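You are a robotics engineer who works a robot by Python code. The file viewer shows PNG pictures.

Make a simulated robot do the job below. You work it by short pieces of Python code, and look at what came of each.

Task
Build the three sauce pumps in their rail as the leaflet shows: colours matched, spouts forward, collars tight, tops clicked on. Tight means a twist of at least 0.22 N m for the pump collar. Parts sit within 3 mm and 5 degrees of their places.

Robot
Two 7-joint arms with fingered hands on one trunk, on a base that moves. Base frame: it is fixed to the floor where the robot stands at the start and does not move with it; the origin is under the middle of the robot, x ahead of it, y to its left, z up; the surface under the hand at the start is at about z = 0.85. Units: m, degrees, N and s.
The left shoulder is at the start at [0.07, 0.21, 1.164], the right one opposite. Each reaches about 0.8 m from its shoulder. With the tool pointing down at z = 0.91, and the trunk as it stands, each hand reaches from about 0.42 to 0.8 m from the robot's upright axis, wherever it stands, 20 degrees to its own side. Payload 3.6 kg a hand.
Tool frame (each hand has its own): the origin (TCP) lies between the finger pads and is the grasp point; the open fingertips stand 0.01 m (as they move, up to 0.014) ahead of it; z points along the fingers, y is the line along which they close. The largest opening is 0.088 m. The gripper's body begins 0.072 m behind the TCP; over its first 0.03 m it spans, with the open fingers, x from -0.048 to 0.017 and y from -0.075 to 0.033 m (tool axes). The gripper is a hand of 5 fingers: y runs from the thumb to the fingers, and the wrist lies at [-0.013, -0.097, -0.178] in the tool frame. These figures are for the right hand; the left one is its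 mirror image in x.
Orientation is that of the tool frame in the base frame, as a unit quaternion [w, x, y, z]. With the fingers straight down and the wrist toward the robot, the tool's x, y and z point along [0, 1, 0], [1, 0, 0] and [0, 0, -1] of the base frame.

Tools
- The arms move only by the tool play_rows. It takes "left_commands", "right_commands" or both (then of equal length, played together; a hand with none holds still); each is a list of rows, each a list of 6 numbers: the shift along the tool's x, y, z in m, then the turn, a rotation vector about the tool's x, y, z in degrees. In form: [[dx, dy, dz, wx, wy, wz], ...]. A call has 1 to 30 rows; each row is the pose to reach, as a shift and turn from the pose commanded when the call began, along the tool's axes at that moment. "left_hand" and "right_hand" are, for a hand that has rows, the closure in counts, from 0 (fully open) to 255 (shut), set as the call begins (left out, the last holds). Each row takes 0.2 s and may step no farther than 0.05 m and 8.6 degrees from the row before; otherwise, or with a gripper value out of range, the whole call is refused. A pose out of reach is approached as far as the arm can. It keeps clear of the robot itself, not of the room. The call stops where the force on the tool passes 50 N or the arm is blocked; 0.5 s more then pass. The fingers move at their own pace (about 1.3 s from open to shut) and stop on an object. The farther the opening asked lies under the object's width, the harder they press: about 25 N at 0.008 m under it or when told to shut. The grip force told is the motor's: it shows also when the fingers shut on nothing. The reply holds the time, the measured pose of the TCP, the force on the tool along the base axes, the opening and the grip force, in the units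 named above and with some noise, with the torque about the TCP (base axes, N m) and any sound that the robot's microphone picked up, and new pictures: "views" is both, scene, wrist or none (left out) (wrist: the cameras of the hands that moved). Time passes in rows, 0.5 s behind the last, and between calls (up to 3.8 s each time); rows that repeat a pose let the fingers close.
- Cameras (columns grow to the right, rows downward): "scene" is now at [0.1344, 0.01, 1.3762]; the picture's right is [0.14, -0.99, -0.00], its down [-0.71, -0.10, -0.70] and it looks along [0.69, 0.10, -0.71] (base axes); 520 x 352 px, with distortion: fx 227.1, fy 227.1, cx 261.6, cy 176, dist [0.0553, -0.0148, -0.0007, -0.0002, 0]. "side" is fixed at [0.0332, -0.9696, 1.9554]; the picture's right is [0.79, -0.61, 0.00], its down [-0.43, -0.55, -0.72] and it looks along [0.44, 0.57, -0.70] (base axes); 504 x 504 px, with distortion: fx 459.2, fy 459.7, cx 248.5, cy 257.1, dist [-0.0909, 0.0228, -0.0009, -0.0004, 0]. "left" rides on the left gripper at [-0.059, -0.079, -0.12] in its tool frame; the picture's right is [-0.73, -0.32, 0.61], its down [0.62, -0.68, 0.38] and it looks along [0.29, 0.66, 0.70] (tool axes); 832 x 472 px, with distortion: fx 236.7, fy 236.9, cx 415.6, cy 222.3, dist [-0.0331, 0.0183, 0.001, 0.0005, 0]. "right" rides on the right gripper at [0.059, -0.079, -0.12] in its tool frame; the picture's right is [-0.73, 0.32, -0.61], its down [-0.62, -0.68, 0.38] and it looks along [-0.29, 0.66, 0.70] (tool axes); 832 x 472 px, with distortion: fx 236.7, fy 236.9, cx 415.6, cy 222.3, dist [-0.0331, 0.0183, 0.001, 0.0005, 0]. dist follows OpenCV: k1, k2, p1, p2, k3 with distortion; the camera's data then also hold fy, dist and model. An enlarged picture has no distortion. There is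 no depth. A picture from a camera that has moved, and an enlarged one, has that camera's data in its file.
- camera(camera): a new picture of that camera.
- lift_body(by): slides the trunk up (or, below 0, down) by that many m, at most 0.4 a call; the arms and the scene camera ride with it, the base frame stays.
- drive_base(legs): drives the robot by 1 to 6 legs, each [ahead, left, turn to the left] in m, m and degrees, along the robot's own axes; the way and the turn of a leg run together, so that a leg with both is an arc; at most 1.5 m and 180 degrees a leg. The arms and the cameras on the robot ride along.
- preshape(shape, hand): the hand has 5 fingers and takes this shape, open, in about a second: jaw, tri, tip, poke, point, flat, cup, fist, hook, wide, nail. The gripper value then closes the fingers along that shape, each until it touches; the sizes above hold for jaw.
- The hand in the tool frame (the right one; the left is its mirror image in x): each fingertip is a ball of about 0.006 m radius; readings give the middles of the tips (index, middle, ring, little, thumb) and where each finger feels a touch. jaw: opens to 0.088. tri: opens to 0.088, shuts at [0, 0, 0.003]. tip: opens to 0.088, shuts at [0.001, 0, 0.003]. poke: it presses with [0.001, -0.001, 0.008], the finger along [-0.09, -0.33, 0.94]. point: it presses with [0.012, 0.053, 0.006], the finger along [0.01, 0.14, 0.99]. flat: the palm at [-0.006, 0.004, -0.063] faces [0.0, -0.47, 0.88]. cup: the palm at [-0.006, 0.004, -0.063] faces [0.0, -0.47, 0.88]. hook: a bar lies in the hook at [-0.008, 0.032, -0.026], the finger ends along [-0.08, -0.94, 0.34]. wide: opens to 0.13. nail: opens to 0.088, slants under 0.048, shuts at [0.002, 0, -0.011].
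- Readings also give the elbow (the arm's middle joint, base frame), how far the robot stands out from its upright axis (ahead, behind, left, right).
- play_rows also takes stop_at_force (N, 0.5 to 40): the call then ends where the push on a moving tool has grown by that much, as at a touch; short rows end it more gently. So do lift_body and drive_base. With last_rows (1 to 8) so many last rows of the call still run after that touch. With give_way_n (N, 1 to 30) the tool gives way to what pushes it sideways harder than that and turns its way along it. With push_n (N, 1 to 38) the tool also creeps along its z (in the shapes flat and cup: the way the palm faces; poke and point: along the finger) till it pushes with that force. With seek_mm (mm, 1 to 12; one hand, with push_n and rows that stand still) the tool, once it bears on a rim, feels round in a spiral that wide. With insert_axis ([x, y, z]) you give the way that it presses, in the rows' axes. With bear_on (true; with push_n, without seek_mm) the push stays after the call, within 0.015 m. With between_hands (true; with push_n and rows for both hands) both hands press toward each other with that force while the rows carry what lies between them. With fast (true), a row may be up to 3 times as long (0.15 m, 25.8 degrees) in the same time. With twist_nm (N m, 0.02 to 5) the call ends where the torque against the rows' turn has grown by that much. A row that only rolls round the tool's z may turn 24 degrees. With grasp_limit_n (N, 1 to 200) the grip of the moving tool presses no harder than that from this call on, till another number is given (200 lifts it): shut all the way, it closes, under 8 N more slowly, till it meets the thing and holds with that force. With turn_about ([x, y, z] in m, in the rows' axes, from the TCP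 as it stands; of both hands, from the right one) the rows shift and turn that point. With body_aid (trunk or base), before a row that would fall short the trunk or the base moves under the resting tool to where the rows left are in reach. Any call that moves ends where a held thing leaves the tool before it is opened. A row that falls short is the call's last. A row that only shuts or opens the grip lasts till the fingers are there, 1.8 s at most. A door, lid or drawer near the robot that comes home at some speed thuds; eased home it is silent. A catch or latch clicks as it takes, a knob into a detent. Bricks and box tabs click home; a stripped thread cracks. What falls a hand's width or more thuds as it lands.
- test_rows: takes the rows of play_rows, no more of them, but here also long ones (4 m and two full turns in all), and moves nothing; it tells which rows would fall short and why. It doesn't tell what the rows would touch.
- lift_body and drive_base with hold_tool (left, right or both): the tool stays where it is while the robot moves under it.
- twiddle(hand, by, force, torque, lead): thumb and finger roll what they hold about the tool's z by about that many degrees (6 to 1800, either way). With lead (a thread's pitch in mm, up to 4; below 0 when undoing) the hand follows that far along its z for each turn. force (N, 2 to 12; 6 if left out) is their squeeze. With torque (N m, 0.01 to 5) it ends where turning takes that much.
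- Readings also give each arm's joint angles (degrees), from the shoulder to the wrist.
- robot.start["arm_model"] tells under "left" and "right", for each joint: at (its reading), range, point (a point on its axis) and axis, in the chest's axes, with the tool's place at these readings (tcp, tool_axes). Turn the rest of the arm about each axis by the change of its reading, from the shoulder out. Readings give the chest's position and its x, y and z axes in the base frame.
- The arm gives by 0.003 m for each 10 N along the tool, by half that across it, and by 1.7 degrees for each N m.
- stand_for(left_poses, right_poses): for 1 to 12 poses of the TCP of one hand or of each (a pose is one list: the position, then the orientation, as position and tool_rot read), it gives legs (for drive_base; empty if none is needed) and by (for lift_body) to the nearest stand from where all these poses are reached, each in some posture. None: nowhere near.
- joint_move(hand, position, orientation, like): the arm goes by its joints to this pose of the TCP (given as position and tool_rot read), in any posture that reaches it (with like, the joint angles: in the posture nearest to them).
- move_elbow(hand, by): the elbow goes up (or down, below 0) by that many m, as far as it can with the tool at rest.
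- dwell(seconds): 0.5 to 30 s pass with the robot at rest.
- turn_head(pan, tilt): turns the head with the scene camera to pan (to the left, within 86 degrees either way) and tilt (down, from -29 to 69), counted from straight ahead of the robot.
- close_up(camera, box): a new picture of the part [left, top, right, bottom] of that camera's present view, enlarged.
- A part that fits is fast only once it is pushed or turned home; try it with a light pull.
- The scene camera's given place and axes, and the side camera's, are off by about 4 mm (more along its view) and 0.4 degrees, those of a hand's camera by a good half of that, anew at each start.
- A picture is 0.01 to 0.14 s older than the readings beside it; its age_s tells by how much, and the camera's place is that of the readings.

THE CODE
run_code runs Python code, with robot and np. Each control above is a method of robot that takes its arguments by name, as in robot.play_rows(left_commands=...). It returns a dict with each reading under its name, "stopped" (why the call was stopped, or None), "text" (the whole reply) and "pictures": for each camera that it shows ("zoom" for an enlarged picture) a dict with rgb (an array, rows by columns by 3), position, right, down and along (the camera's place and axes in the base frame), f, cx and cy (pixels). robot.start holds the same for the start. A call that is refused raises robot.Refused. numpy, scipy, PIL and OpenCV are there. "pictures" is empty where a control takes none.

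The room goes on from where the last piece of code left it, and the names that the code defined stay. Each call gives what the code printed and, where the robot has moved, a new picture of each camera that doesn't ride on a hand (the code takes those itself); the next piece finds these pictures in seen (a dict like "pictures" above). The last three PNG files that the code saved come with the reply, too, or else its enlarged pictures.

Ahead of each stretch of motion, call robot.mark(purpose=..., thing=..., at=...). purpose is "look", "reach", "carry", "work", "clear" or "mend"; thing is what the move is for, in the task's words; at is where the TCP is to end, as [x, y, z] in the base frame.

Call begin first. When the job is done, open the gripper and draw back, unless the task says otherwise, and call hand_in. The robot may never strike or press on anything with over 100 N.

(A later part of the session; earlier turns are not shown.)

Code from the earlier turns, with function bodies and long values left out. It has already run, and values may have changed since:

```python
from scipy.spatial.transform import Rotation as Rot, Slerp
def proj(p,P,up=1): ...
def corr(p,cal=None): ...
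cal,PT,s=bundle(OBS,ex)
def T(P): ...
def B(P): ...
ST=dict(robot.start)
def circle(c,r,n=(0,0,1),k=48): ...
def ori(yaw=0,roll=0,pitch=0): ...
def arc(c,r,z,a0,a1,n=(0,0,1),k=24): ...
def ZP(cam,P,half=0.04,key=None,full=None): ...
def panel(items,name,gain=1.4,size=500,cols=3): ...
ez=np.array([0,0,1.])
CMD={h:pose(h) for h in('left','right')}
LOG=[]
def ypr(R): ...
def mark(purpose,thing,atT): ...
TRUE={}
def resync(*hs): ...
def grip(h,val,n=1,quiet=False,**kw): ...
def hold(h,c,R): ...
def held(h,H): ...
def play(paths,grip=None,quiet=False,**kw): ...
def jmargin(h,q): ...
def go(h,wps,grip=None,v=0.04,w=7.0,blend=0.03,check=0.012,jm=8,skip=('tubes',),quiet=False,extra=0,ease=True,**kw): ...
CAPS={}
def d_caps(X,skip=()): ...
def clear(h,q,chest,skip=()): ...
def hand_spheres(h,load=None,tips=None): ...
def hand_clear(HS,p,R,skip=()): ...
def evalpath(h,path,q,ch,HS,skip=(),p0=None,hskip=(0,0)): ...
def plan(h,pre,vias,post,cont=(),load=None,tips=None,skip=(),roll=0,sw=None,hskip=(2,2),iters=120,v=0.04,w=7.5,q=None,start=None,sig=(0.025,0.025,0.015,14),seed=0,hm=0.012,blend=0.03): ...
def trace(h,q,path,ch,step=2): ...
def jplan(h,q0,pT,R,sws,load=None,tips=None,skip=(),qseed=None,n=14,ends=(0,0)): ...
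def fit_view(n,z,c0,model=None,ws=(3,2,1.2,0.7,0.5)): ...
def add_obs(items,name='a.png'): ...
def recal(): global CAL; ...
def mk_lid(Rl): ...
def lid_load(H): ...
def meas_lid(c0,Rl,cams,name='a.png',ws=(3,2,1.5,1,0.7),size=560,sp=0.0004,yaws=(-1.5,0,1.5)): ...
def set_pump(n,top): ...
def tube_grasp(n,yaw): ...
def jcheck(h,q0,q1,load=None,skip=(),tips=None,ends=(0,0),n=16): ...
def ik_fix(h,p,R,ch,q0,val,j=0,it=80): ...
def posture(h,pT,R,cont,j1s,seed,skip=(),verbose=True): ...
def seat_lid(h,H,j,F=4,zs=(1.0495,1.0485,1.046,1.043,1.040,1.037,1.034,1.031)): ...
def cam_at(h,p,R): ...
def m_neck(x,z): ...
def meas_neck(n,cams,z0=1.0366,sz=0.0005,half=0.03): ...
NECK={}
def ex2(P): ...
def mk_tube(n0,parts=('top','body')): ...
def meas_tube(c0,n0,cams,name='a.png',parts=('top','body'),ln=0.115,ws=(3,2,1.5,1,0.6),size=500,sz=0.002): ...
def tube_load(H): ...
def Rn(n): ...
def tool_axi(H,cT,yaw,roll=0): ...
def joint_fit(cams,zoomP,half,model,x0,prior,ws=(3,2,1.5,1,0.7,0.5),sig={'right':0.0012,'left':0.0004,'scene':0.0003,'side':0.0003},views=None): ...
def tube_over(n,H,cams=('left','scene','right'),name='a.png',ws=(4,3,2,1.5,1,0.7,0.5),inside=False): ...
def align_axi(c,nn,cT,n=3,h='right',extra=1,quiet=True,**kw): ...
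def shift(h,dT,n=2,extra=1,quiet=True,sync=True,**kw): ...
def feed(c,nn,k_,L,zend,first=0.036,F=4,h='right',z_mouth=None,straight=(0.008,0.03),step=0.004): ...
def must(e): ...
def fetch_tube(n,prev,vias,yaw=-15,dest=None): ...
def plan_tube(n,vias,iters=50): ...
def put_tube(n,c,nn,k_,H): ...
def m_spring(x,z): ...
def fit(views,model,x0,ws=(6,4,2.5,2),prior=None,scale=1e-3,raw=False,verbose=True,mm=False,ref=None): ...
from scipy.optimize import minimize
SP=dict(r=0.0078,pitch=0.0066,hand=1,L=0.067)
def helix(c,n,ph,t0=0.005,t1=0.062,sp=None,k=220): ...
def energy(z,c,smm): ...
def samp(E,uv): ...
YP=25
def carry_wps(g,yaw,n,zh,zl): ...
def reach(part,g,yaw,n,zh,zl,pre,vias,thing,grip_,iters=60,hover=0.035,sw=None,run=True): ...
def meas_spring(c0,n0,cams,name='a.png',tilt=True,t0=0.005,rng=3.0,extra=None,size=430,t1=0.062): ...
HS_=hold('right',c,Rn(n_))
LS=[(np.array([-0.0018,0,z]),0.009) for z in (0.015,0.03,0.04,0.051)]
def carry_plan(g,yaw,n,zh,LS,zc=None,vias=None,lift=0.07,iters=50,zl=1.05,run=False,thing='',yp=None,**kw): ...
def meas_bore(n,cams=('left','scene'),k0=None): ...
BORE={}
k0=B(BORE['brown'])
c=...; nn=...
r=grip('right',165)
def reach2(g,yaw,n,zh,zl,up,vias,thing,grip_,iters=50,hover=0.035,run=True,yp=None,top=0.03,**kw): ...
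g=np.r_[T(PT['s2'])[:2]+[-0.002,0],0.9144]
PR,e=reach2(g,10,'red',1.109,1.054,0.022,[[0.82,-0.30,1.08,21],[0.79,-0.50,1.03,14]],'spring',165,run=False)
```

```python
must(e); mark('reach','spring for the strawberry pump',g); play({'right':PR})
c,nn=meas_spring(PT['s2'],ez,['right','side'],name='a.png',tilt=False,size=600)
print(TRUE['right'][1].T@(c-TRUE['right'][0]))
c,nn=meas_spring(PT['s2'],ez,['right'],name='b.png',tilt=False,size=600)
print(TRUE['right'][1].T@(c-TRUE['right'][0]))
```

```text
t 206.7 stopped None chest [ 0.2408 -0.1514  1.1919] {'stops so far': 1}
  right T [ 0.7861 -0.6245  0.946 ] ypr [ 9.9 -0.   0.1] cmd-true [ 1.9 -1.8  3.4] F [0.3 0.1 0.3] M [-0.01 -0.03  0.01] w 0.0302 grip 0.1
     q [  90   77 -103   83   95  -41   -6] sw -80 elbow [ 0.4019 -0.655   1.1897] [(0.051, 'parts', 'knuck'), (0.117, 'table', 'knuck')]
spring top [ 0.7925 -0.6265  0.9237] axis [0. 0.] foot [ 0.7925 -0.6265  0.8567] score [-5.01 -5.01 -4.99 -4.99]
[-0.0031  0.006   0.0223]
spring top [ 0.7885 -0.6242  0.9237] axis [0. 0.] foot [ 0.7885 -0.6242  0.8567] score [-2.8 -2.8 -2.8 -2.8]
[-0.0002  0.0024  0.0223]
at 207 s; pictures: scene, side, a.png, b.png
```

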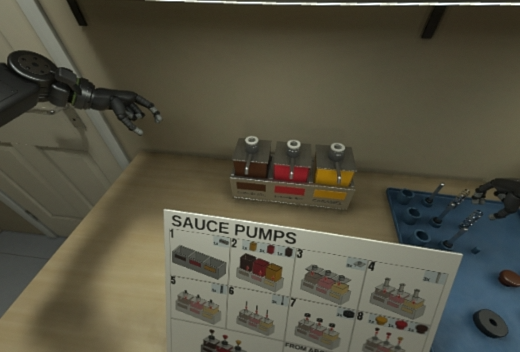

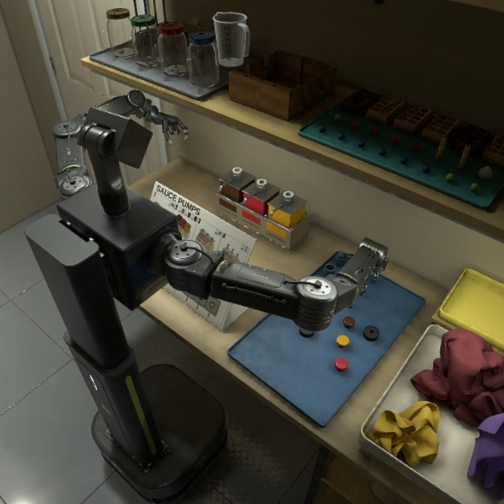

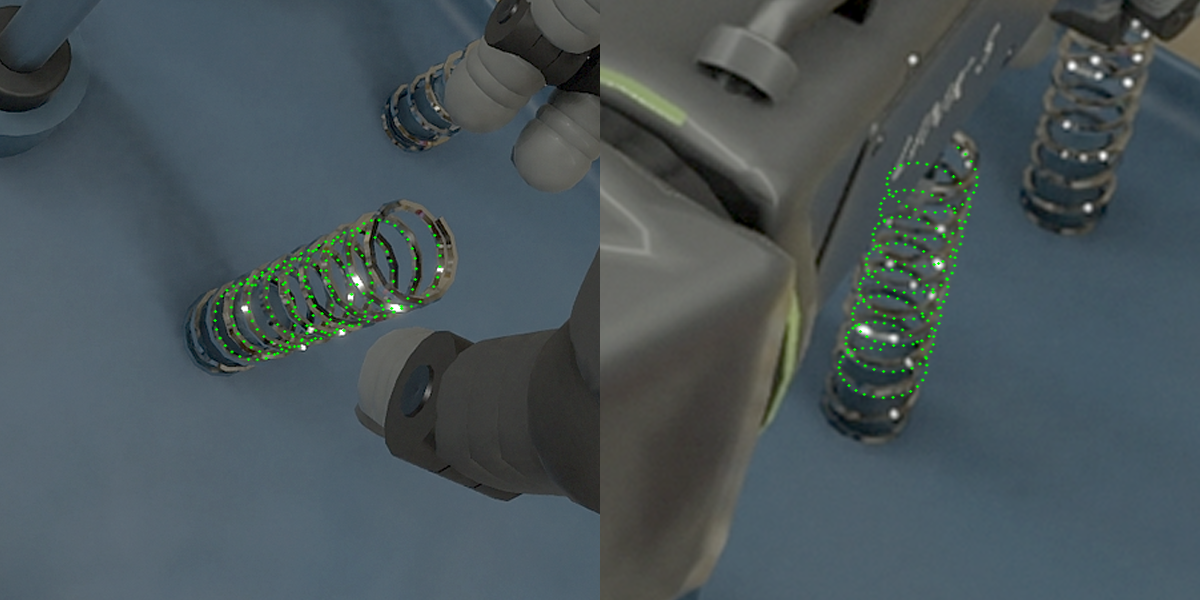

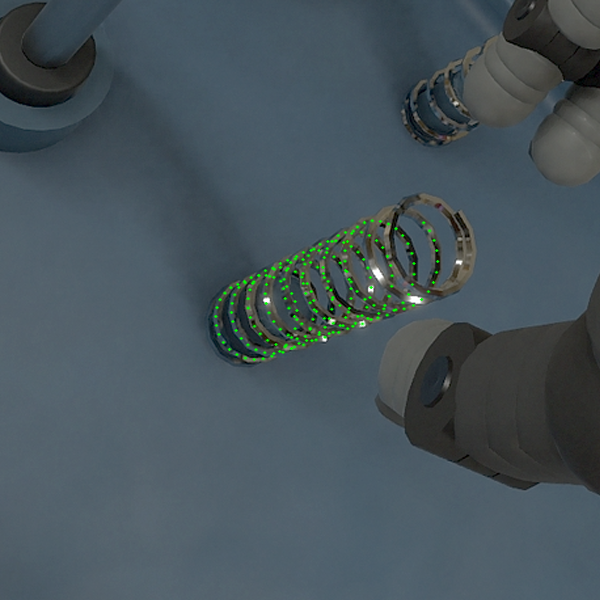

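```python
def pick(cT,zg,off=(0,0),limit=6,val=255,v=0.02,h='right'):
    resync(h); p,R=CMD[h]; tgt=np.r_[T(B(cT)-R@np.r_[off,0])[:2],zg]; mid=np.r_[tgt[:2],T(p)[2]-0.4*(T(p)[2]-zg)]
    go(h,[(mid,R),(tgt,R)],v=v,check=0.0,skip=tuple(CAPS)+('parts',),blend=0.005,quiet=True)
    return grip(h,val,grasp_limit_n=limit)
r=pick(T(c),0.9144,off=(-0.0005,-0.0003)); CAPS.pop('s2')
p,R=TRUE['right']; c0=p+R@np.array([-0.0005,-0.001,-0.0093])
c,nn=meas_spring(c0,ez,['right'],name='a.png',tilt=False,size=600,t0=0.018); print(R.T@(c-p))
```

```text
t 209.4 stopped None chest [ 0.2413 -0.152   1.1912] {'left_mean force': [0.01, -0.05, -0.08], 'right_mean force': [0.19, 0.18, -0.09], 'right_touch': [[0.0047, 0.0044, 0.0045], [-0.0044, 0.007, 0.0035], None, None, [0.0003, -0.0092, 0.0019]], 'stops so far': 1}
  right T [ 0.7897 -0.6242  0.9149] ypr [ 9.8 -0.   0. ] cmd-true [-1.   0.6 -0.5] F [-1.   0.3  0.1] M [-0.04  0.01  0.01] w 0.0082 grip 5.6
     q [  90   74 -109   81   98  -35   -7] sw -76 elbow [ 0.4142 -0.6523  1.1822] [(0.022, 'parts', 'knuck'), (0.088, 'table', 'knuck')]
spring top [ 0.7882 -0.6251  0.9242] axis [0. 0.] foot [ 0.7882 -0.6251  0.8572] score [-2.44 -2.44 -2.44 -2.44]
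[-0.0006 -0.0016 -0.0093]
at 209 s; pictures: scene, side, a.png
```

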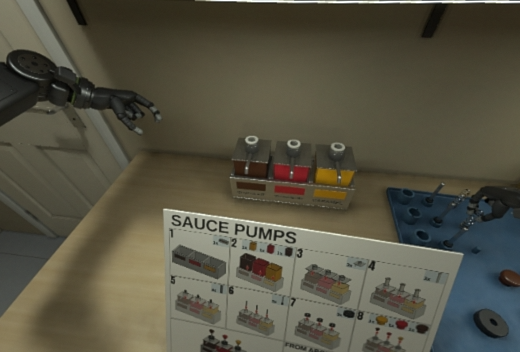

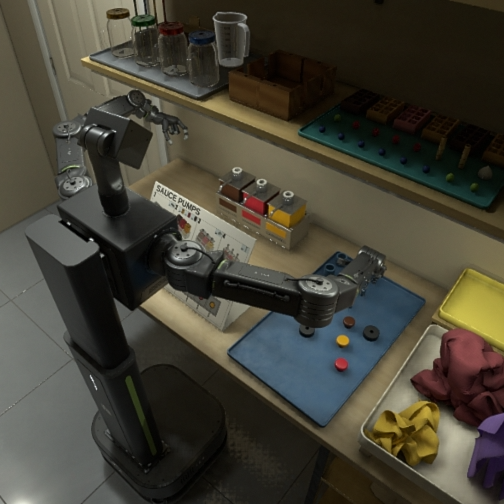

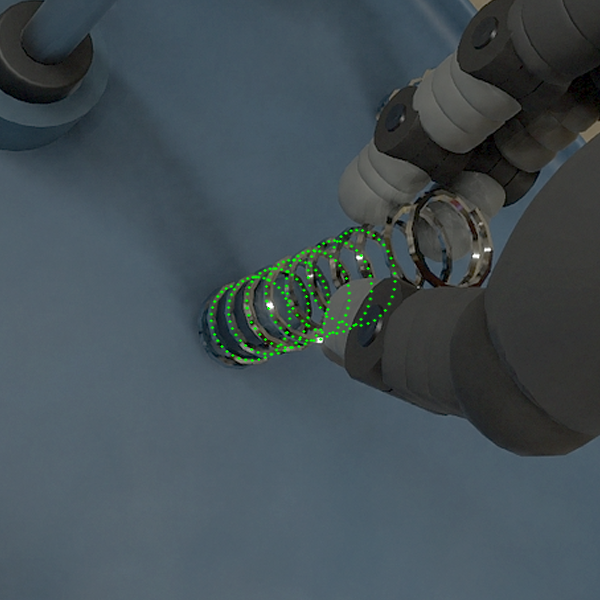

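```python
HS_=hold('right',c,np.eye(3))
def carry_plan(g,yaw,n,zh,LS,zc=None,vias=None,lift=0.07,iters=50,zl=1.05,run=False,thing='',yp=None,aim=(0,0),**kw):
    yp=YP if yp is None else yp
    pk=NECK[n][:2]+aim; zc=zc or zh+0.006
    vias=vias or ([[g[0]*0.5+0.40,-0.48,zh-0.06,yaw*0.6+yp*0.4],[0.825,min(pk[1]-0.09,-0.30),zc-0.003,yaw*0.1+yp*0.9]] if n!='yellow' else [[g[0]*0.5+0.42,-0.44,zh-0.04,yaw*0.5+yp*0.5]])
    resync('right')
    PR,e=plan('right',[(g+[0,0,lift*0.5],ori(yaw)),(g+[0,0,lift],ori(yaw))],vias,[(np.r_[pk+[-0.006,-0.03],zc],ori(yp)),(np.r_[pk,zh],ori(yp))],cont=[(np.r_[pk,zl],ori(yp))],load=LS,hskip=(2,2),iters=iters,blend=0.02,sig=(0.02,0.02,0.012,1.5),**kw)
    if run: must(e); mark('carry',thing,np.r_[pk,zl]); play({'right':PR})
    return PR,e
def spring_over(n):
    c0,Rh=held('right',HS_)
    # bore per camera, spring with the same per-camera shift
    k0=B(np.r_[NECK[n][:2]+[-0.001,0.0003],1.041]); out={}
    def m(x,z): return [circle(x,0.0103,k=40),arc(x,0.0172,z,70,290,k=30)]
    vs=[ZP(cm,c0-0.045*ez,0.06) for cm in('left','scene')]; sh=[]
    for z in vs:
        x=fit_view(n,z,k0,model=m,ws=(3,2,1.2,0.7,0.5)); sh.append(x-k0); print('  bore',z['cam'],np.round(T(x-k0)*1000,1),fit.q)
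    vs2=[]
    for z,d in zip(vs,sh): z2=dict(z); z2['position']=np.array(z['position'])-d; vs2.append(z2)
    return k0,c0,Rh[:,2],vs2
def meas_spring_v(c0,n0,z0s,name='a.png',t0=0.018,rng=3.0,extra=None,size=600,t1=0.065):
    vs=[corr(z) for z in z0s]
    def X(x):
        n=Rot.from_rotvec(np.r_[x[3:5]/60.,0]).as_matrix()@n0; return c0+np.r_[x[:2]*1e-3,0],n,x[2]
    best=[]
    for smm,starts in((0.9,[np.array([0,0,ph,0,0.]) for ph in np.arange(0,6.28,1.05)]),(0.4,None)):
        Es=[energy(z,c0,smm) for z in vs]
        def f(x):
            H=helix(*X(x),t0=t0,t1=t1,k=170); return -sum(samp(E,proj(z,H)).mean() for z,E in zip(vs,Es))+0.02*((x[0]**2+x[1]**2)/rng**2+(x[3]**2+x[4]**2)/(2*rng)**2)
        if starts is None: starts=[np.r_[b[1][:2],ph,b[1][3:]] for b in best[:2] for ph in np.arange(0,6.28,0.8)]
        best=sorted([(o.fun,o.x) for o in(minimize(f,s,method='Nelder-Mead',options=dict(initial_simplex=s+np.vstack([np.zeros(5),np.diag([1,1,0.6,1.5,1.5])]),xatol=0.03,fatol=1e-3,maxfev=260)) for s in starts)],key=lambda a:a[0])
    c,n,ph=X(best[0][1]); ln=[helix(c,n,ph,t0=t0,t1=t1)]+(extra or [])
    if name: panel([(z,c-0.045*n,0.055,ln) for z in z0s],name,size=size,gain=1.7)
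    print('spring top',T(c),'axis',np.round(np.degrees(T(n)[:2]),2),'foot',T(c-SP['L']*n),'score',np.round([b[0] for b in best[:4]],2)); return c,n
g=T(TRUE['right'][0])
PR,e=carry_plan(g,10,'red',1.109,LS,aim=(-0.002,0.002),run=True,thing='spring into the strawberry pump')
k0,c0,n0,vs2=spring_over('red')
c,nn=meas_spring_v(c0,n0,vs2,extra=[circle(k0,0.0103),circle(k0,0.0172)])
print('foot-bore',np.round(T(c-0.069*nn-k0)*1000,1))
```

```text
plan right rows 16 arm (0.025, 'led', 'link4', 13) hand (0.013, 'spyellow2') jm 21 J6 minJ2 19 err 0.0 dq 7 end sw 77 [107  19 -99  77  86 -59  37] vias [[0.809, -0.53, 1.037, 13.158], [0.811, -0.285, 1.092, 26.538]]
t 214.0 stopped None chest [ 0.2423 -0.1489  1.1892] {'right_touch': [[0.0052, 0.004, 0.0042], [-0.005, 0.0068, 0.0029], None, None, [0.0014, -0.0087, 0.0026]], 'stops so far': 1}
  right T [ 0.8625 -0.1591  1.11  ] ypr [25.2 -0.1  0. ] cmd-true [-1.5  1.5 -1. ] F [0.2 0.6 0.1] M [ 0.02 -0.    0.04] w 0.0063 grip 6.2
     q [108  20 -98  78  85 -60  37] sw -78 elbow [ 0.5896 -0.4381  1.2746] [(0.026, 'led', 'link4'), (0.038, 'shelf', 'link4')]
  bore left [0.  0.3 1. ] (69, 1.0, 0.17)
  bore scene [ 0.2  0.4 -0.8] (68, 0.94, 0.22)
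spring top [ 0.8608 -0.1608  1.1193] axis [-1.2   0.95] foot [ 0.8622 -0.1619  1.0523] score [-7.07 -7.07 -7.07 -7.07]
foot-bore [ 0.2 -2.7  9.3]
at 214 s; pictures: scene, side, a.png
```

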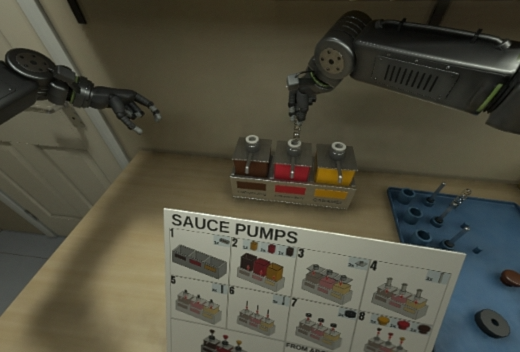

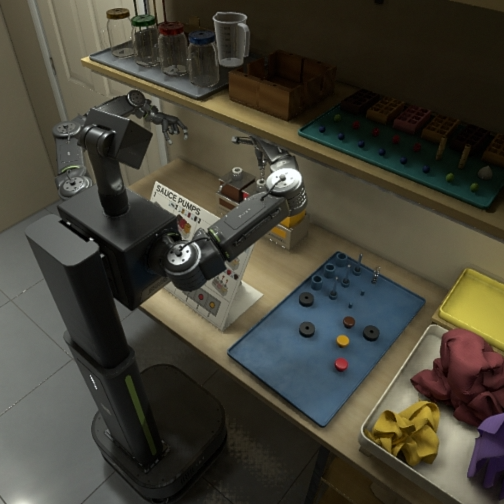

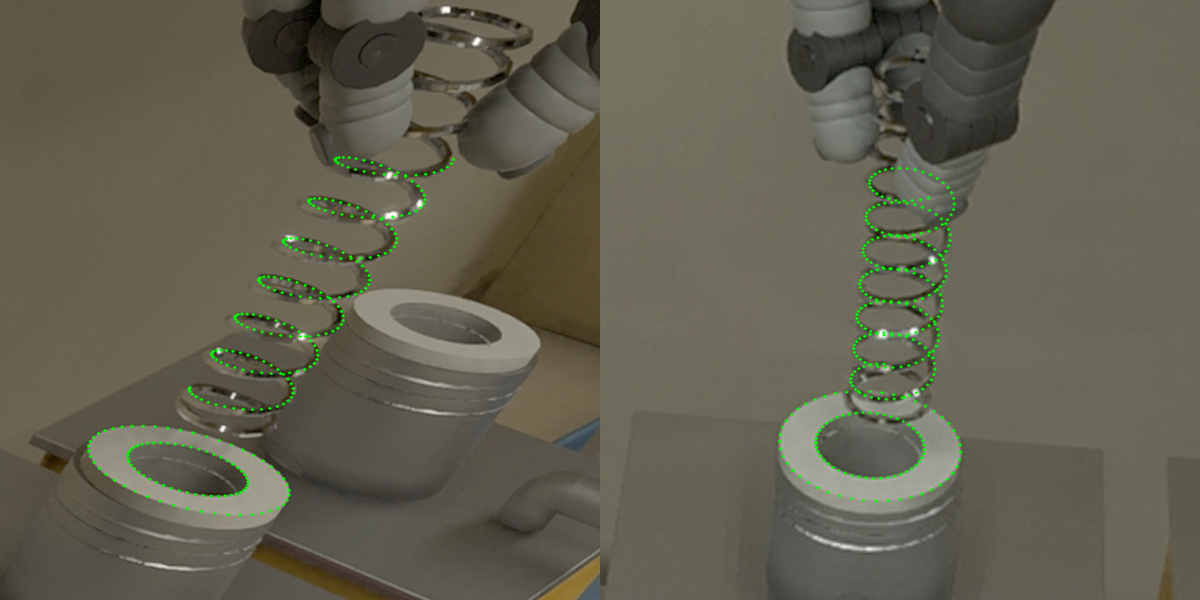

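```python
r=feed(c,nn,T(k0),0.069,1.053,first=0.016,F=3,straight=(0.004,0.016))
it=[(ZP(cm,k0+0.012*ez,0.04),k0+0.012*ez,0.04,[]) for cm in ('left','scene','right')]
if not r['stopped'] and TRUE['right'][0][2]<1.058 and abs(ST['right_wrist_force'][2])<2:
    mark('clear','spring in the strawberry pump',T(CMD['right'][0])); r=grip('right',165)
    it+=[(ZP(cm,k0+0.012*ez,0.04),k0+0.012*ez,0.04,[]) for cm in ('left','scene','right')]
panel(it,'a.png',size=400,gain=1.6)
```

```text
t 215.7 stopped None chest [ 0.2423 -0.1489  1.1891] {'right_touch': [[0.0057, 0.0036, 0.0037], [-0.005, 0.0071, 0.0031], None, None, [0.0011, -0.0094, 0.0031]], 'stops so far': 1}
  right T [ 0.8587 -0.1562  1.0863] ypr [25.2 -0.1  0. ] cmd-true [ 4.5 -0.9  1.4] F [0.4 0.4 0.7] M [ 0.03 -0.02  0.01] w 0.0063 grip 6.2
     q [ 106   20 -100   79   84  -58   39] sw -76 elbow [ 0.5915 -0.4392  1.27  ] [(0.038, 'led', 'link4'), (0.05, 'shelf', 'link4')]
  sim right rows 4 worst (0.045, 'led', 'link4', 0) jmargin 24.1 J6 minJ2 20 err 0.0 end q [ 103   20 -102   79   81  -54   40] sw -76 elbow [ 0.5992 -0.438   1.2514]
t 217.0 stopped None chest [ 0.2423 -0.1488  1.189 ] {'right_touch': [[0.0062, 0.0042, 0.0034], [-0.0057, 0.007, 0.0034], None, None, [0.0008, -0.0091, 0.0032]], 'stops so far': 1}
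  right T [ 0.86   -0.1553  1.0519] ypr [25.1 -0.1  0. ] cmd-true [ 3.2 -1.8  1.1] F [0.3 0.  0. ] M [-0.02  0.02 -0.03] w 0.0068 grip 6.1
     q [ 103   20 -102   81   80  -55   42] sw -76 elbow [ 0.5972 -0.4402  1.2518] [(0.045, 'parts', 'knuck'), (0.06, 'led', 'elbow')]
t 218.8 stopped None chest [ 0.2423 -0.1488  1.189 ] {'left_mean force': [0.15, 0.12, -0.12], 'right_mean force': [0.02, -0.17, -0.16], 'stops so far': 1}
  right T [ 0.86   -0.1553  1.052 ] ypr [25.1 -0.1  0.1] cmd-true [ 3.3 -1.8  1. ] F [-0.1 -0.1 -0.2] M [-0.02 -0.05  0.02] w 0.0327 grip 0.0
     q [ 103   20 -102   81   80  -55   42] sw -76 elbow [ 0.5972 -0.4402  1.2518] [(0.045, 'parts', 'knuck'), (0.06, 'led', 'elbow')]
at 219 s; pictures: scene, side, a.png
```

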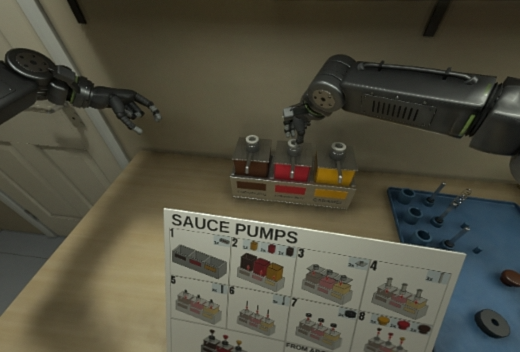

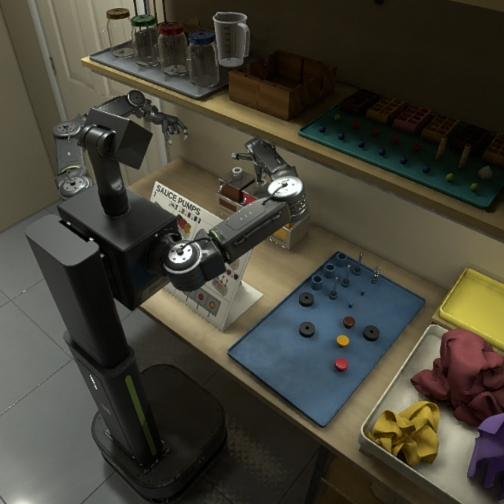

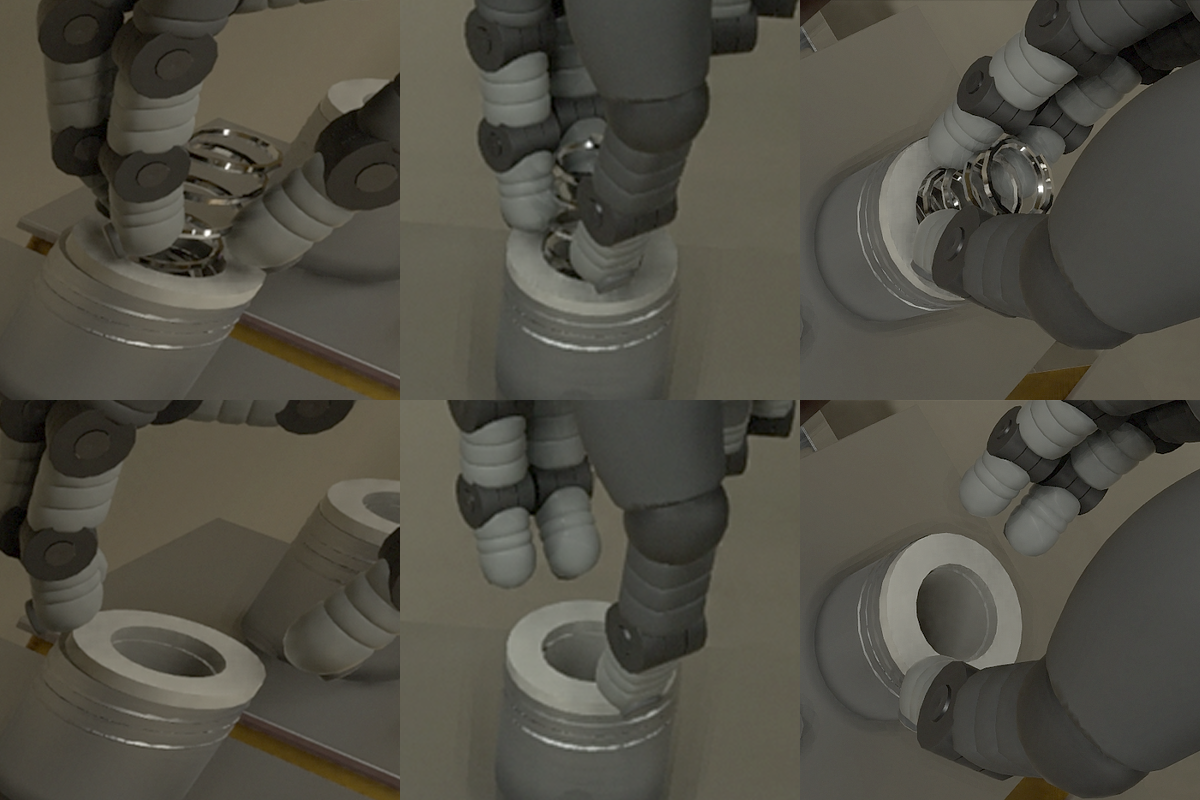

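```python
g=np.r_[T(PT['s3'])[:2]+[-0.0005,0.001],0.9144]
PR,e=reach2(g,10,'yellow',1.109,1.054,0.022,[[0.845,-0.36,1.065,21],[0.85,-0.52,1.01,14]],'spring for the caramel pump',165,run=True)
c,nn=meas_spring(PT['s3'],ez,['right'],name='b.png',tilt=False,size=600)
print(TRUE['right'][1].T@(c-TRUE['right'][0]))
```

```text
plan right rows 15 arm (0.037, 'led', 'link4', 12) hand (0.015, 'Pyellow') jm 20 J6 minJ2 21 err 0.0 dq 8 end sw 80 [ 87  61 -99  58 107 -44 -19] vias [[0.857, -0.394, 1.055, 22.517], [0.849, -0.51, 1.01, 14.172]]
t 223.1 stopped None chest [ 0.2417 -0.1509  1.1937] {'stops so far': 1}
  right T [ 0.86   -0.6281  0.9484] ypr [10.  -0.1 -0.2] cmd-true [-0.4 -0.6  1. ] F [-0.3  0.6  1.1] M [ 0.    0.   -0.01] w 0.0327 grip 0.1
     q [ 86  61 -96  60 104 -44 -17] sw -82 elbow [ 0.4767 -0.6214  1.1766] [(0.056, 'parts', 'knuck'), (0.122, 'table', 'knuck')]
spring top [ 0.8614 -0.6306  0.9237] axis [0. 0.] foot [ 0.8614 -0.6306  0.8567] score [-2.82 -2.82 -2.82 -2.82]
[-0.0027  0.0009  0.0247]
at 223 s; pictures: scene, side, b.png
```

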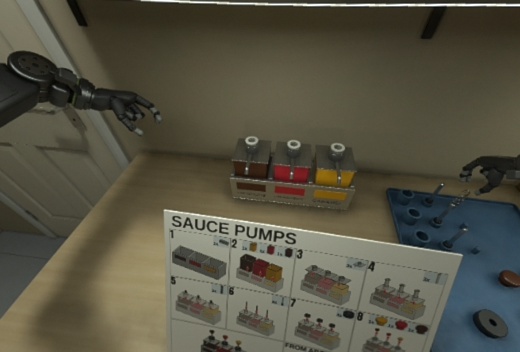

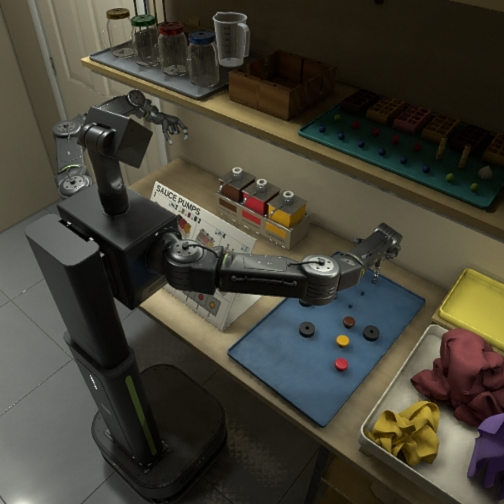

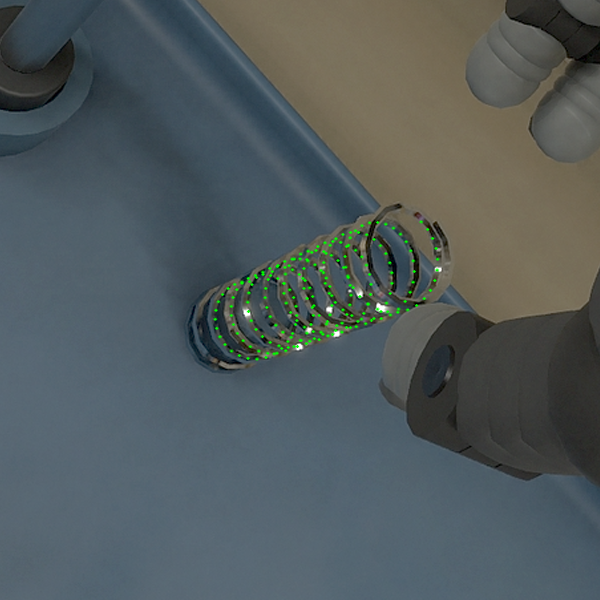

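```python
cT=T(0.6*c+0.4*PT['s3'])
r=pick(cT,0.9144,off=(-0.0005,-0.0003)); CAPS.pop('s3')
p,R=TRUE['right']; c0=p+R@np.array([-0.0005,-0.001,-0.0093])
c,nn=meas_spring(c0,ez,['right'],name='a.png',tilt=False,size=600,t0=0.018); print(R.T@(c-p))
```

```text
t 226.0 stopped None chest [ 0.2422 -0.1513  1.1936] {'left_mean force': [0.01, 0.09, -0.02], 'right_mean force': [-0.05, -0.05, 0.13], 'right_touch': [[0.0052, 0.0057, 0.0041], [-0.0052, 0.0045, 0.0024], None, None, [0.0001, -0.0106, 0.0028]], 'stops so far': 1}
  right T [ 0.8632 -0.6299  0.9165] ypr [10.2  0.  -0.3] cmd-true [-2.1  0.2 -2.1] F [-0.1  0.4  0.6] M [0.03 0.01 0.01] w 0.0101 grip 4.3
     q [ 82  59 -97  56 108 -40 -21] sw -79 elbow [ 0.4887 -0.6128  1.165 ] [(0.023, 'parts', 'knuck'), (0.087, 'table', 'knuck')]
spring top [ 0.8592 -0.6283  0.9258] axis [0. 0.] foot [ 0.8592 -0.6283  0.8588] score [-2.46 -2.45 -2.45 -2.45]
[ 0.0023 -0.0036 -0.0093]
at 226 s; pictures: scene, side, a.png
```

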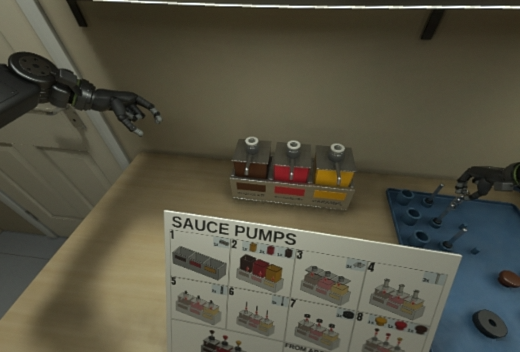

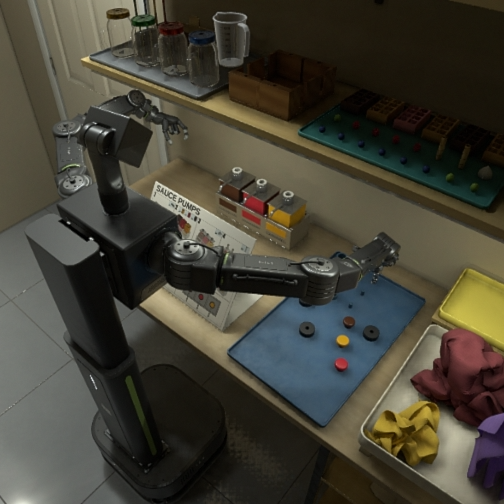

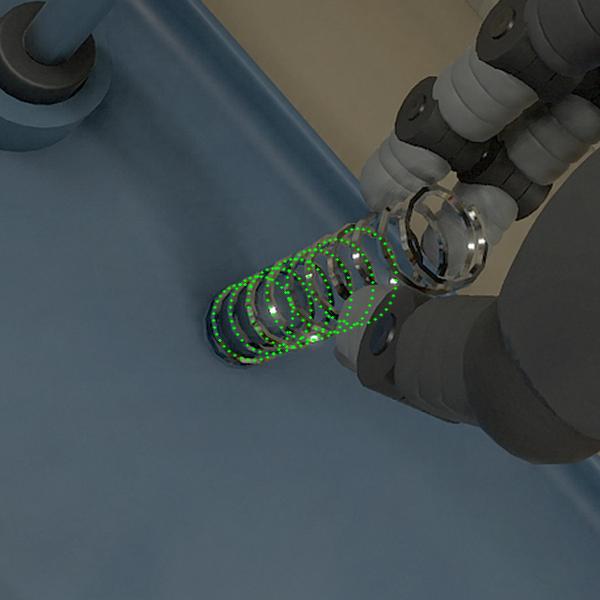

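```python
HS_=(np.array([0,-0.0025,-0.0072]),hold('right',c,np.eye(3))[1])
g=T(TRUE['right'][0])
LS2=[(np.array([0,-0.002,z]),0.009) for z in (0.015,0.03,0.04,0.053)]
PR,e=carry_plan(g,10,'yellow',1.110,LS2,aim=(-0.001,0.002),run=True,thing='spring into the caramel pump',zc=1.113)
k0,c0,n0,vs2=spring_over('yellow')
c,nn=meas_spring_v(c0,n0,vs2,extra=[circle(k0,0.0103),circle(k0,0.0172)])
print('foot-bore',np.round(T(c-0.069*nn-k0)*1000,1))
```

```text
plan right rows 13 arm (0.033, 'led', 'link4', 12) hand (0.012, 'p3') jm 22 J6 minJ2 36 err 0.0 dq 7 end sw 82 [107  36 -99  85  88 -59  27] vias [[0.856, -0.491, 1.059, 17.56]]
t 229.8 stopped None chest [ 0.2416 -0.1501  1.193 ] {'right_touch': [[0.0037, 0.0065, 0.0027], [-0.0053, 0.0037, 0.0028], None, None, [0.0006, -0.0105, 0.0018]], 'stops so far': 1}
  right T [ 0.8602 -0.27    1.1079] ypr [24.7  0.1  0.2] cmd-true [0.6 0.3 2.1] F [ 0.2  0.4 -0.4] M [ 0.03 -0.01  0.02] w 0.0108 grip 6.4
     q [107  36 -98  86  87 -59  28] sw -82 elbow [ 0.5599 -0.5219  1.2652] [(0.034, 'led', 'link4'), (0.04, 'shelf', 'wrist')]
  bore left [2.9 0.3 0.5] (68, 1.0, 0.01)
  bore scene [ 1.3  0.6 -0.2] (66, 0.92, 0.21)
spring top [ 0.8562 -0.2721  1.1151] axis [ 0.23 -1.61] foot [ 0.856  -0.2702  1.0481] score [-6.81 -6.81 -6.81 -6.81]
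foot-bore [-4.8  1.3  5.1]
at 230 s; pictures: scene, side, a.png
```

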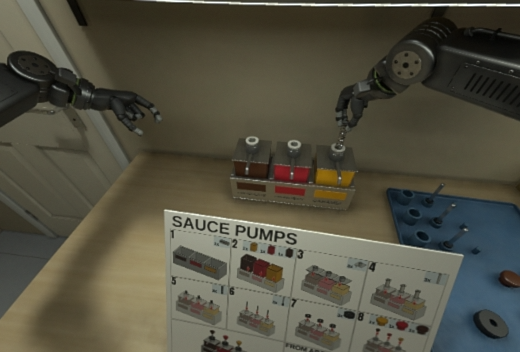

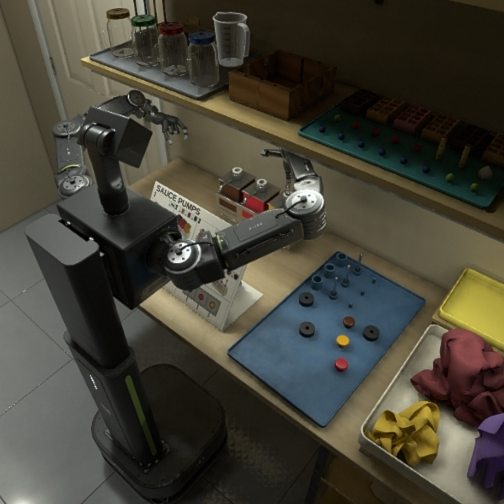

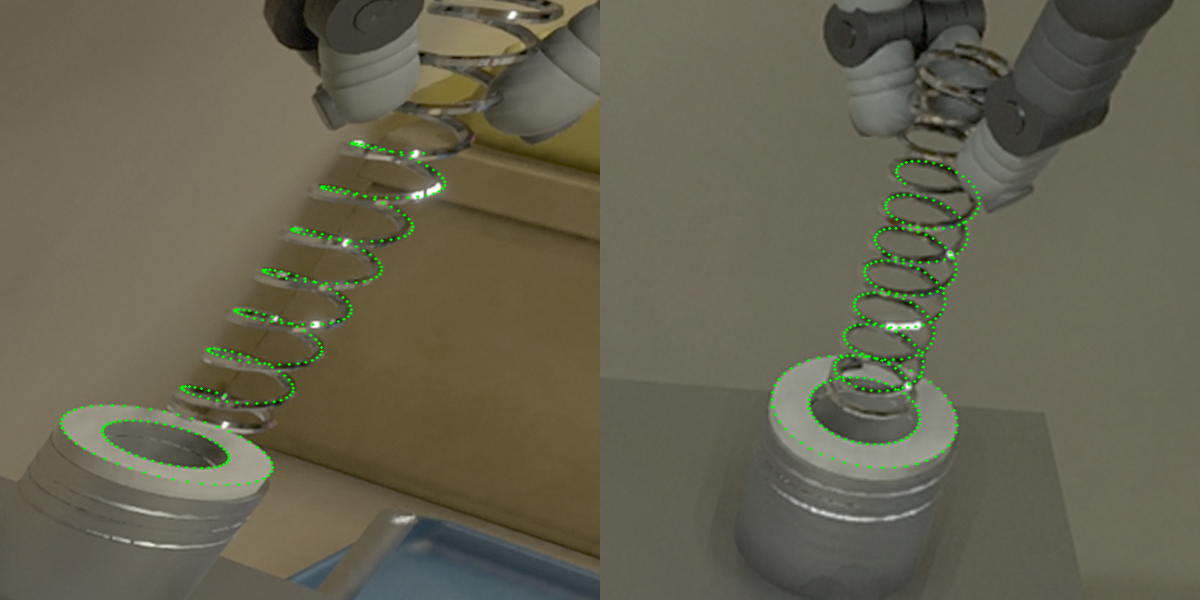

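```python
r=feed(c,nn,T(k0),0.069,1.053,first=0.016,F=3,straight=(0.004,0.016))
it=[(ZP(cm,k0+0.012*ez,0.04),k0+0.012*ez,0.04,[]) for cm in ('left','scene','right')]
panel(it,'a.png',size=400,gain=1.6)
```

```text
t 231.7 stopped stopped in row 6 (right hand): the force on the tool changed by as much as was asked; the commanded pose now lies on the row's line, as far along as the tool got chest [ 0.2418 -0.1501  1.193 ] {'right_touch': [[0.0048, 0.0064, 0.0026], [-0.0049, 0.004, 0.0029], None, None, [-0.0006, -0.0096, 0.0019]], 'stops so far': 1, 'stopped in row 6 (right hand)': "the force on the tool changed by as much as was asked; the commanded pose now lies on the row's line, as far along as the tool got"}
  right T [ 0.8657 -0.2707  1.0956] ypr [24.8  0.2  0.4] cmd-true [0. 0. 0.] F [-0.6  0.1  1.2] M [-0.01 -0.02  0.  ] w 0.0108 grip 5.8
     q [105  36 -98  84  86 -58  27] sw -82 elbow [ 0.5625 -0.5193  1.2605] [(0.042, 'led', 'link4'), (0.051, 'shelf', 'wrist')]
at 232 s; pictures: scene, side, a.png
```

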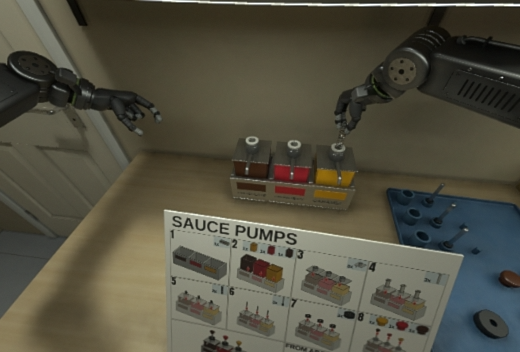

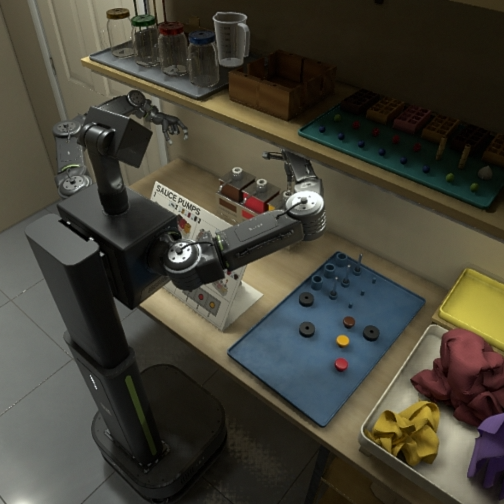

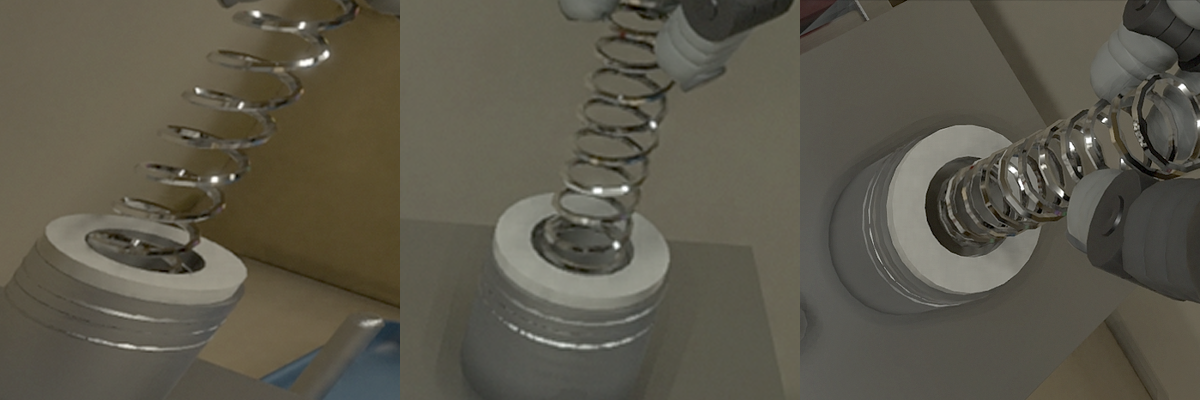

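```python
c0,Rh=held('right',HS_)
c,nn=meas_spring_v(c0,nn,[dict(ZP(cm,c0-0.045*ez,0.06),**{}) for cm in ('left','scene')],t1=0.056,name=None)
p,R=CMD['right']
path=[(p+B([-0.0012,0,-dz]),R) for dz in np.arange(0.002,0.020,0.004)]
r=play({'right':path},stop_at_force=4)
if not r['stopped']:
    p,R=CMD['right']; r=go('right',[(np.r_[T(p)[:2],1.053],R)],v=0.02,check=0.0,skip=tuple(CAPS))
it=[(ZP(cm,k0+0.012*ez,0.04),k0+0.012*ez,0.04,[]) for cm in ('left','scene','right')]
panel(it,'a.png',size=400,gain=1.6)
```

```text
spring top [ 0.8639 -0.2721  1.1028] axis [-0.49 -0.38] foot [ 0.8645 -0.2717  1.0358] score [-6.21 -6.21 -6.21 -6.21]
t 232.9 stopped stopped in row 3 (right hand): the force on the tool changed by as much as was asked; the commanded pose now lies on the row's line, as far along as the tool got chest [ 0.2419 -0.1502  1.193 ] {'right_touch': [[0.0053, 0.0062, 0.0028], [-0.0048, 0.0033, 0.0026], None, None, [0.0001, -0.0097, 0.0024]], 'stops so far': 1, 'stopped in row 3 (right hand)': "the force on the tool changed by as much as was asked; the commanded pose now lies on the row's line, as far along as the tool got"}
  right T [ 0.8648 -0.2722  1.0941] ypr [24.7 -0.   0.3] cmd-true [0. 0. 0.] F [-0.4  0.1 -0.6] M [-0.   -0.02 -0.01] w 0.0101 grip 5.7
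     q [105  36 -98  85  86 -58  28] sw -83 elbow [ 0.563  -0.52    1.2591] [(0.044, 'led', 'link4'), (0.054, 'shelf', 'wrist')]
at 233 s; pictures: scene, side, a.png
```

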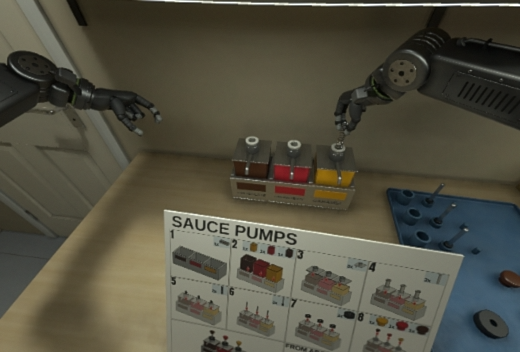

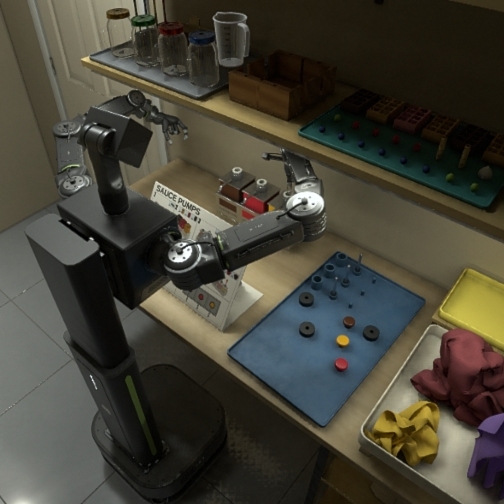

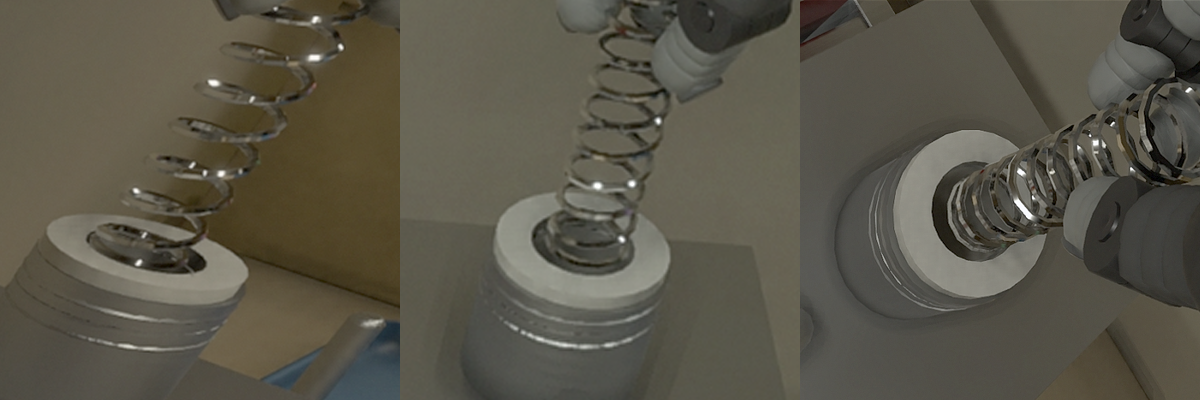

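```python
k0,c0,n0,vs2=spring_over('yellow')
c,nn=meas_spring_v(c0+0.003*ez,n0,vs2,extra=[circle(k0,0.0103),circle(k0,0.0172)],t1=0.06)
print('foot-bore',np.round(T(c-0.069*nn-k0)*1000,1))
it=[(ZP(cm,k0,0.02),k0+0.002*ez,0.019,[]) for cm in ('left','scene','right')]
panel(it,'b.png',size=500,gain=1.6)
for l in LOG[-2:]: print(l['text'][:400])
```

```text
bore left [2.8 0.5 0.7] (67, 0.99, 0.16)
  bore scene [ 1.3  0.5 -0. ] (66, 0.97, 0.21)
spring top [ 0.8609 -0.2733  1.1043] axis [-0.79 -1.9 ] foot [ 0.8618 -0.2711  1.0373] score [-6.75 -6.75 -6.75 -6.75]
foot-bore [ 1.   0.4 -5.7]
t: 231.7
left_position: [0.7551, 0.3806, 1.0918]
left_tool_rot: [0.238, 0.678, 0.651, -0.246]
left_wrist_force: [0.9, 0.7, 0.3]
left_wrist_torque: [-0.01, 0.0, -0.03]
left_width: 0.0492
left_finger_force: 0.0
left_shape: tri
left_fingertips: [[-0.0084, 0.0295, 0.0043], [0.0074, 0.0305, 0.0036], [0.0218, -0.0062, -0.0461], [0.0296, -0.0076, -0.0527], [0.0003, -0.0308, 0.0031]]
left_joint angles: [9
t: 232.9
left_position: [0.755, 0.3805, 1.092]
left_tool_rot: [0.238, 0.678, 0.651, -0.246]
left_wrist_force: [0.3, -0.4, 1.6]
left_wrist_torque: [-0.02, 0.02, 0.0]
left_width: 0.0492
left_finger_force: 0.1
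left_shape: tri
left_fingertips: [[-0.0084, 0.0295, 0.0043], [0.0074, 0.0305, 0.0036], [0.0218, -0.0062, -0.0461], [0.0296, -0.0076, -0.0527], [0.0003, -0.0308, 0.0031]]
left_joint angles: [98.
at 233 s; pictures: a.png, b.png
```

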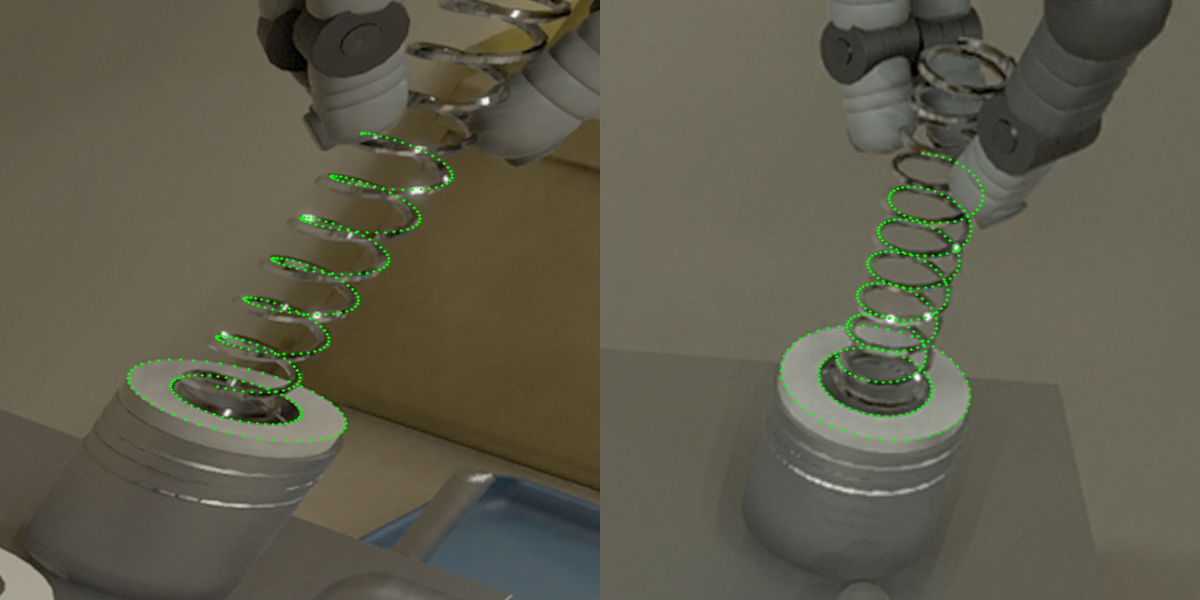

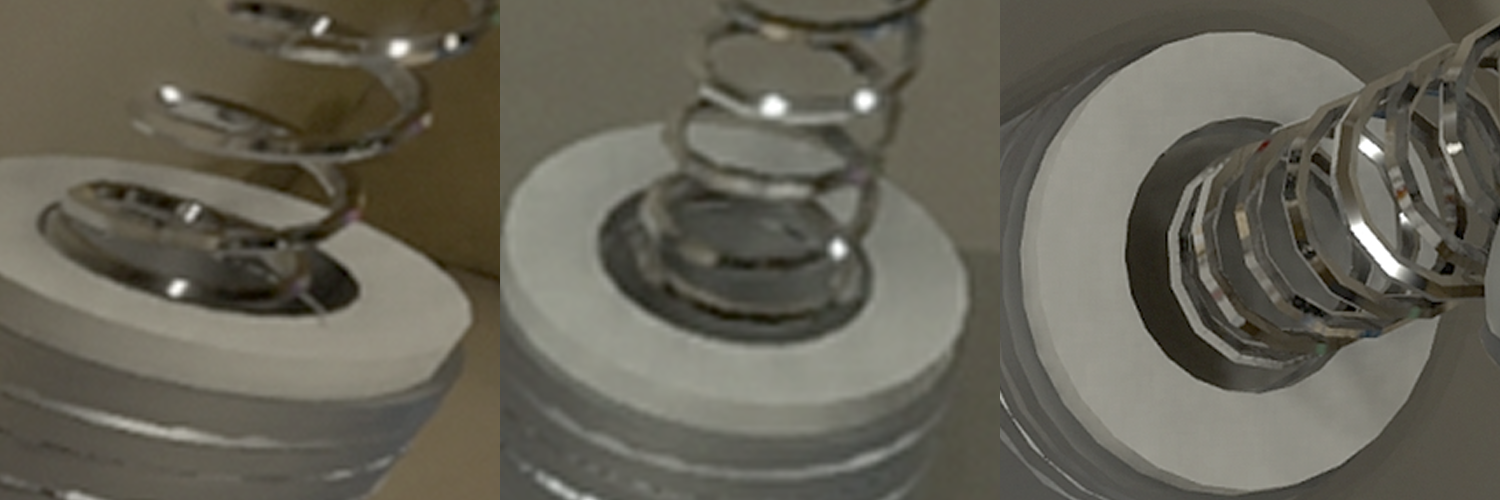

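```python
zs={cm:ZP(cm,k0,0.02) for cm in ('left','scene','right')}
def mb(x,z): return [arc(x,0.0103,z,-100,100,k=30),arc(x,0.0172,z,70,110,k=8),arc(x,0.0172,z,250,290,k=8)]
Z2=[]
for cm,z in zs.items():
    x=fit_view('b',z,k0,model=mb,ws=(3,2,1.2,0.7,0.5)); print(cm,np.round(T(x-k0)*1000,1),fit.q); z2=dict(z); z2['position']=np.array(z['position'])-(x-k0); Z2.append(z2)
it=[]
for d in ([0.001,-0.0015,0],[0.0015,-0.001,-0.001]):
    f=k0+B(d); it+=[(z,k0+0.002*ez,0.019,[circle(f,0.0083,k=60),circle(k0,0.0103,k=24)]) for z in Z2]
panel(it,'b.png',size=480,gain=1.6)
```

```text
left [2.8 0.2 0.6] (46, 0.96, 0.01)
scene [1.3 0.6 0. ] (46, 1.0, 0.17)
right [ 0.9 -0.4  0.3] (46, 1.0, 0.08)
at 233 s; pictures: b.png
```

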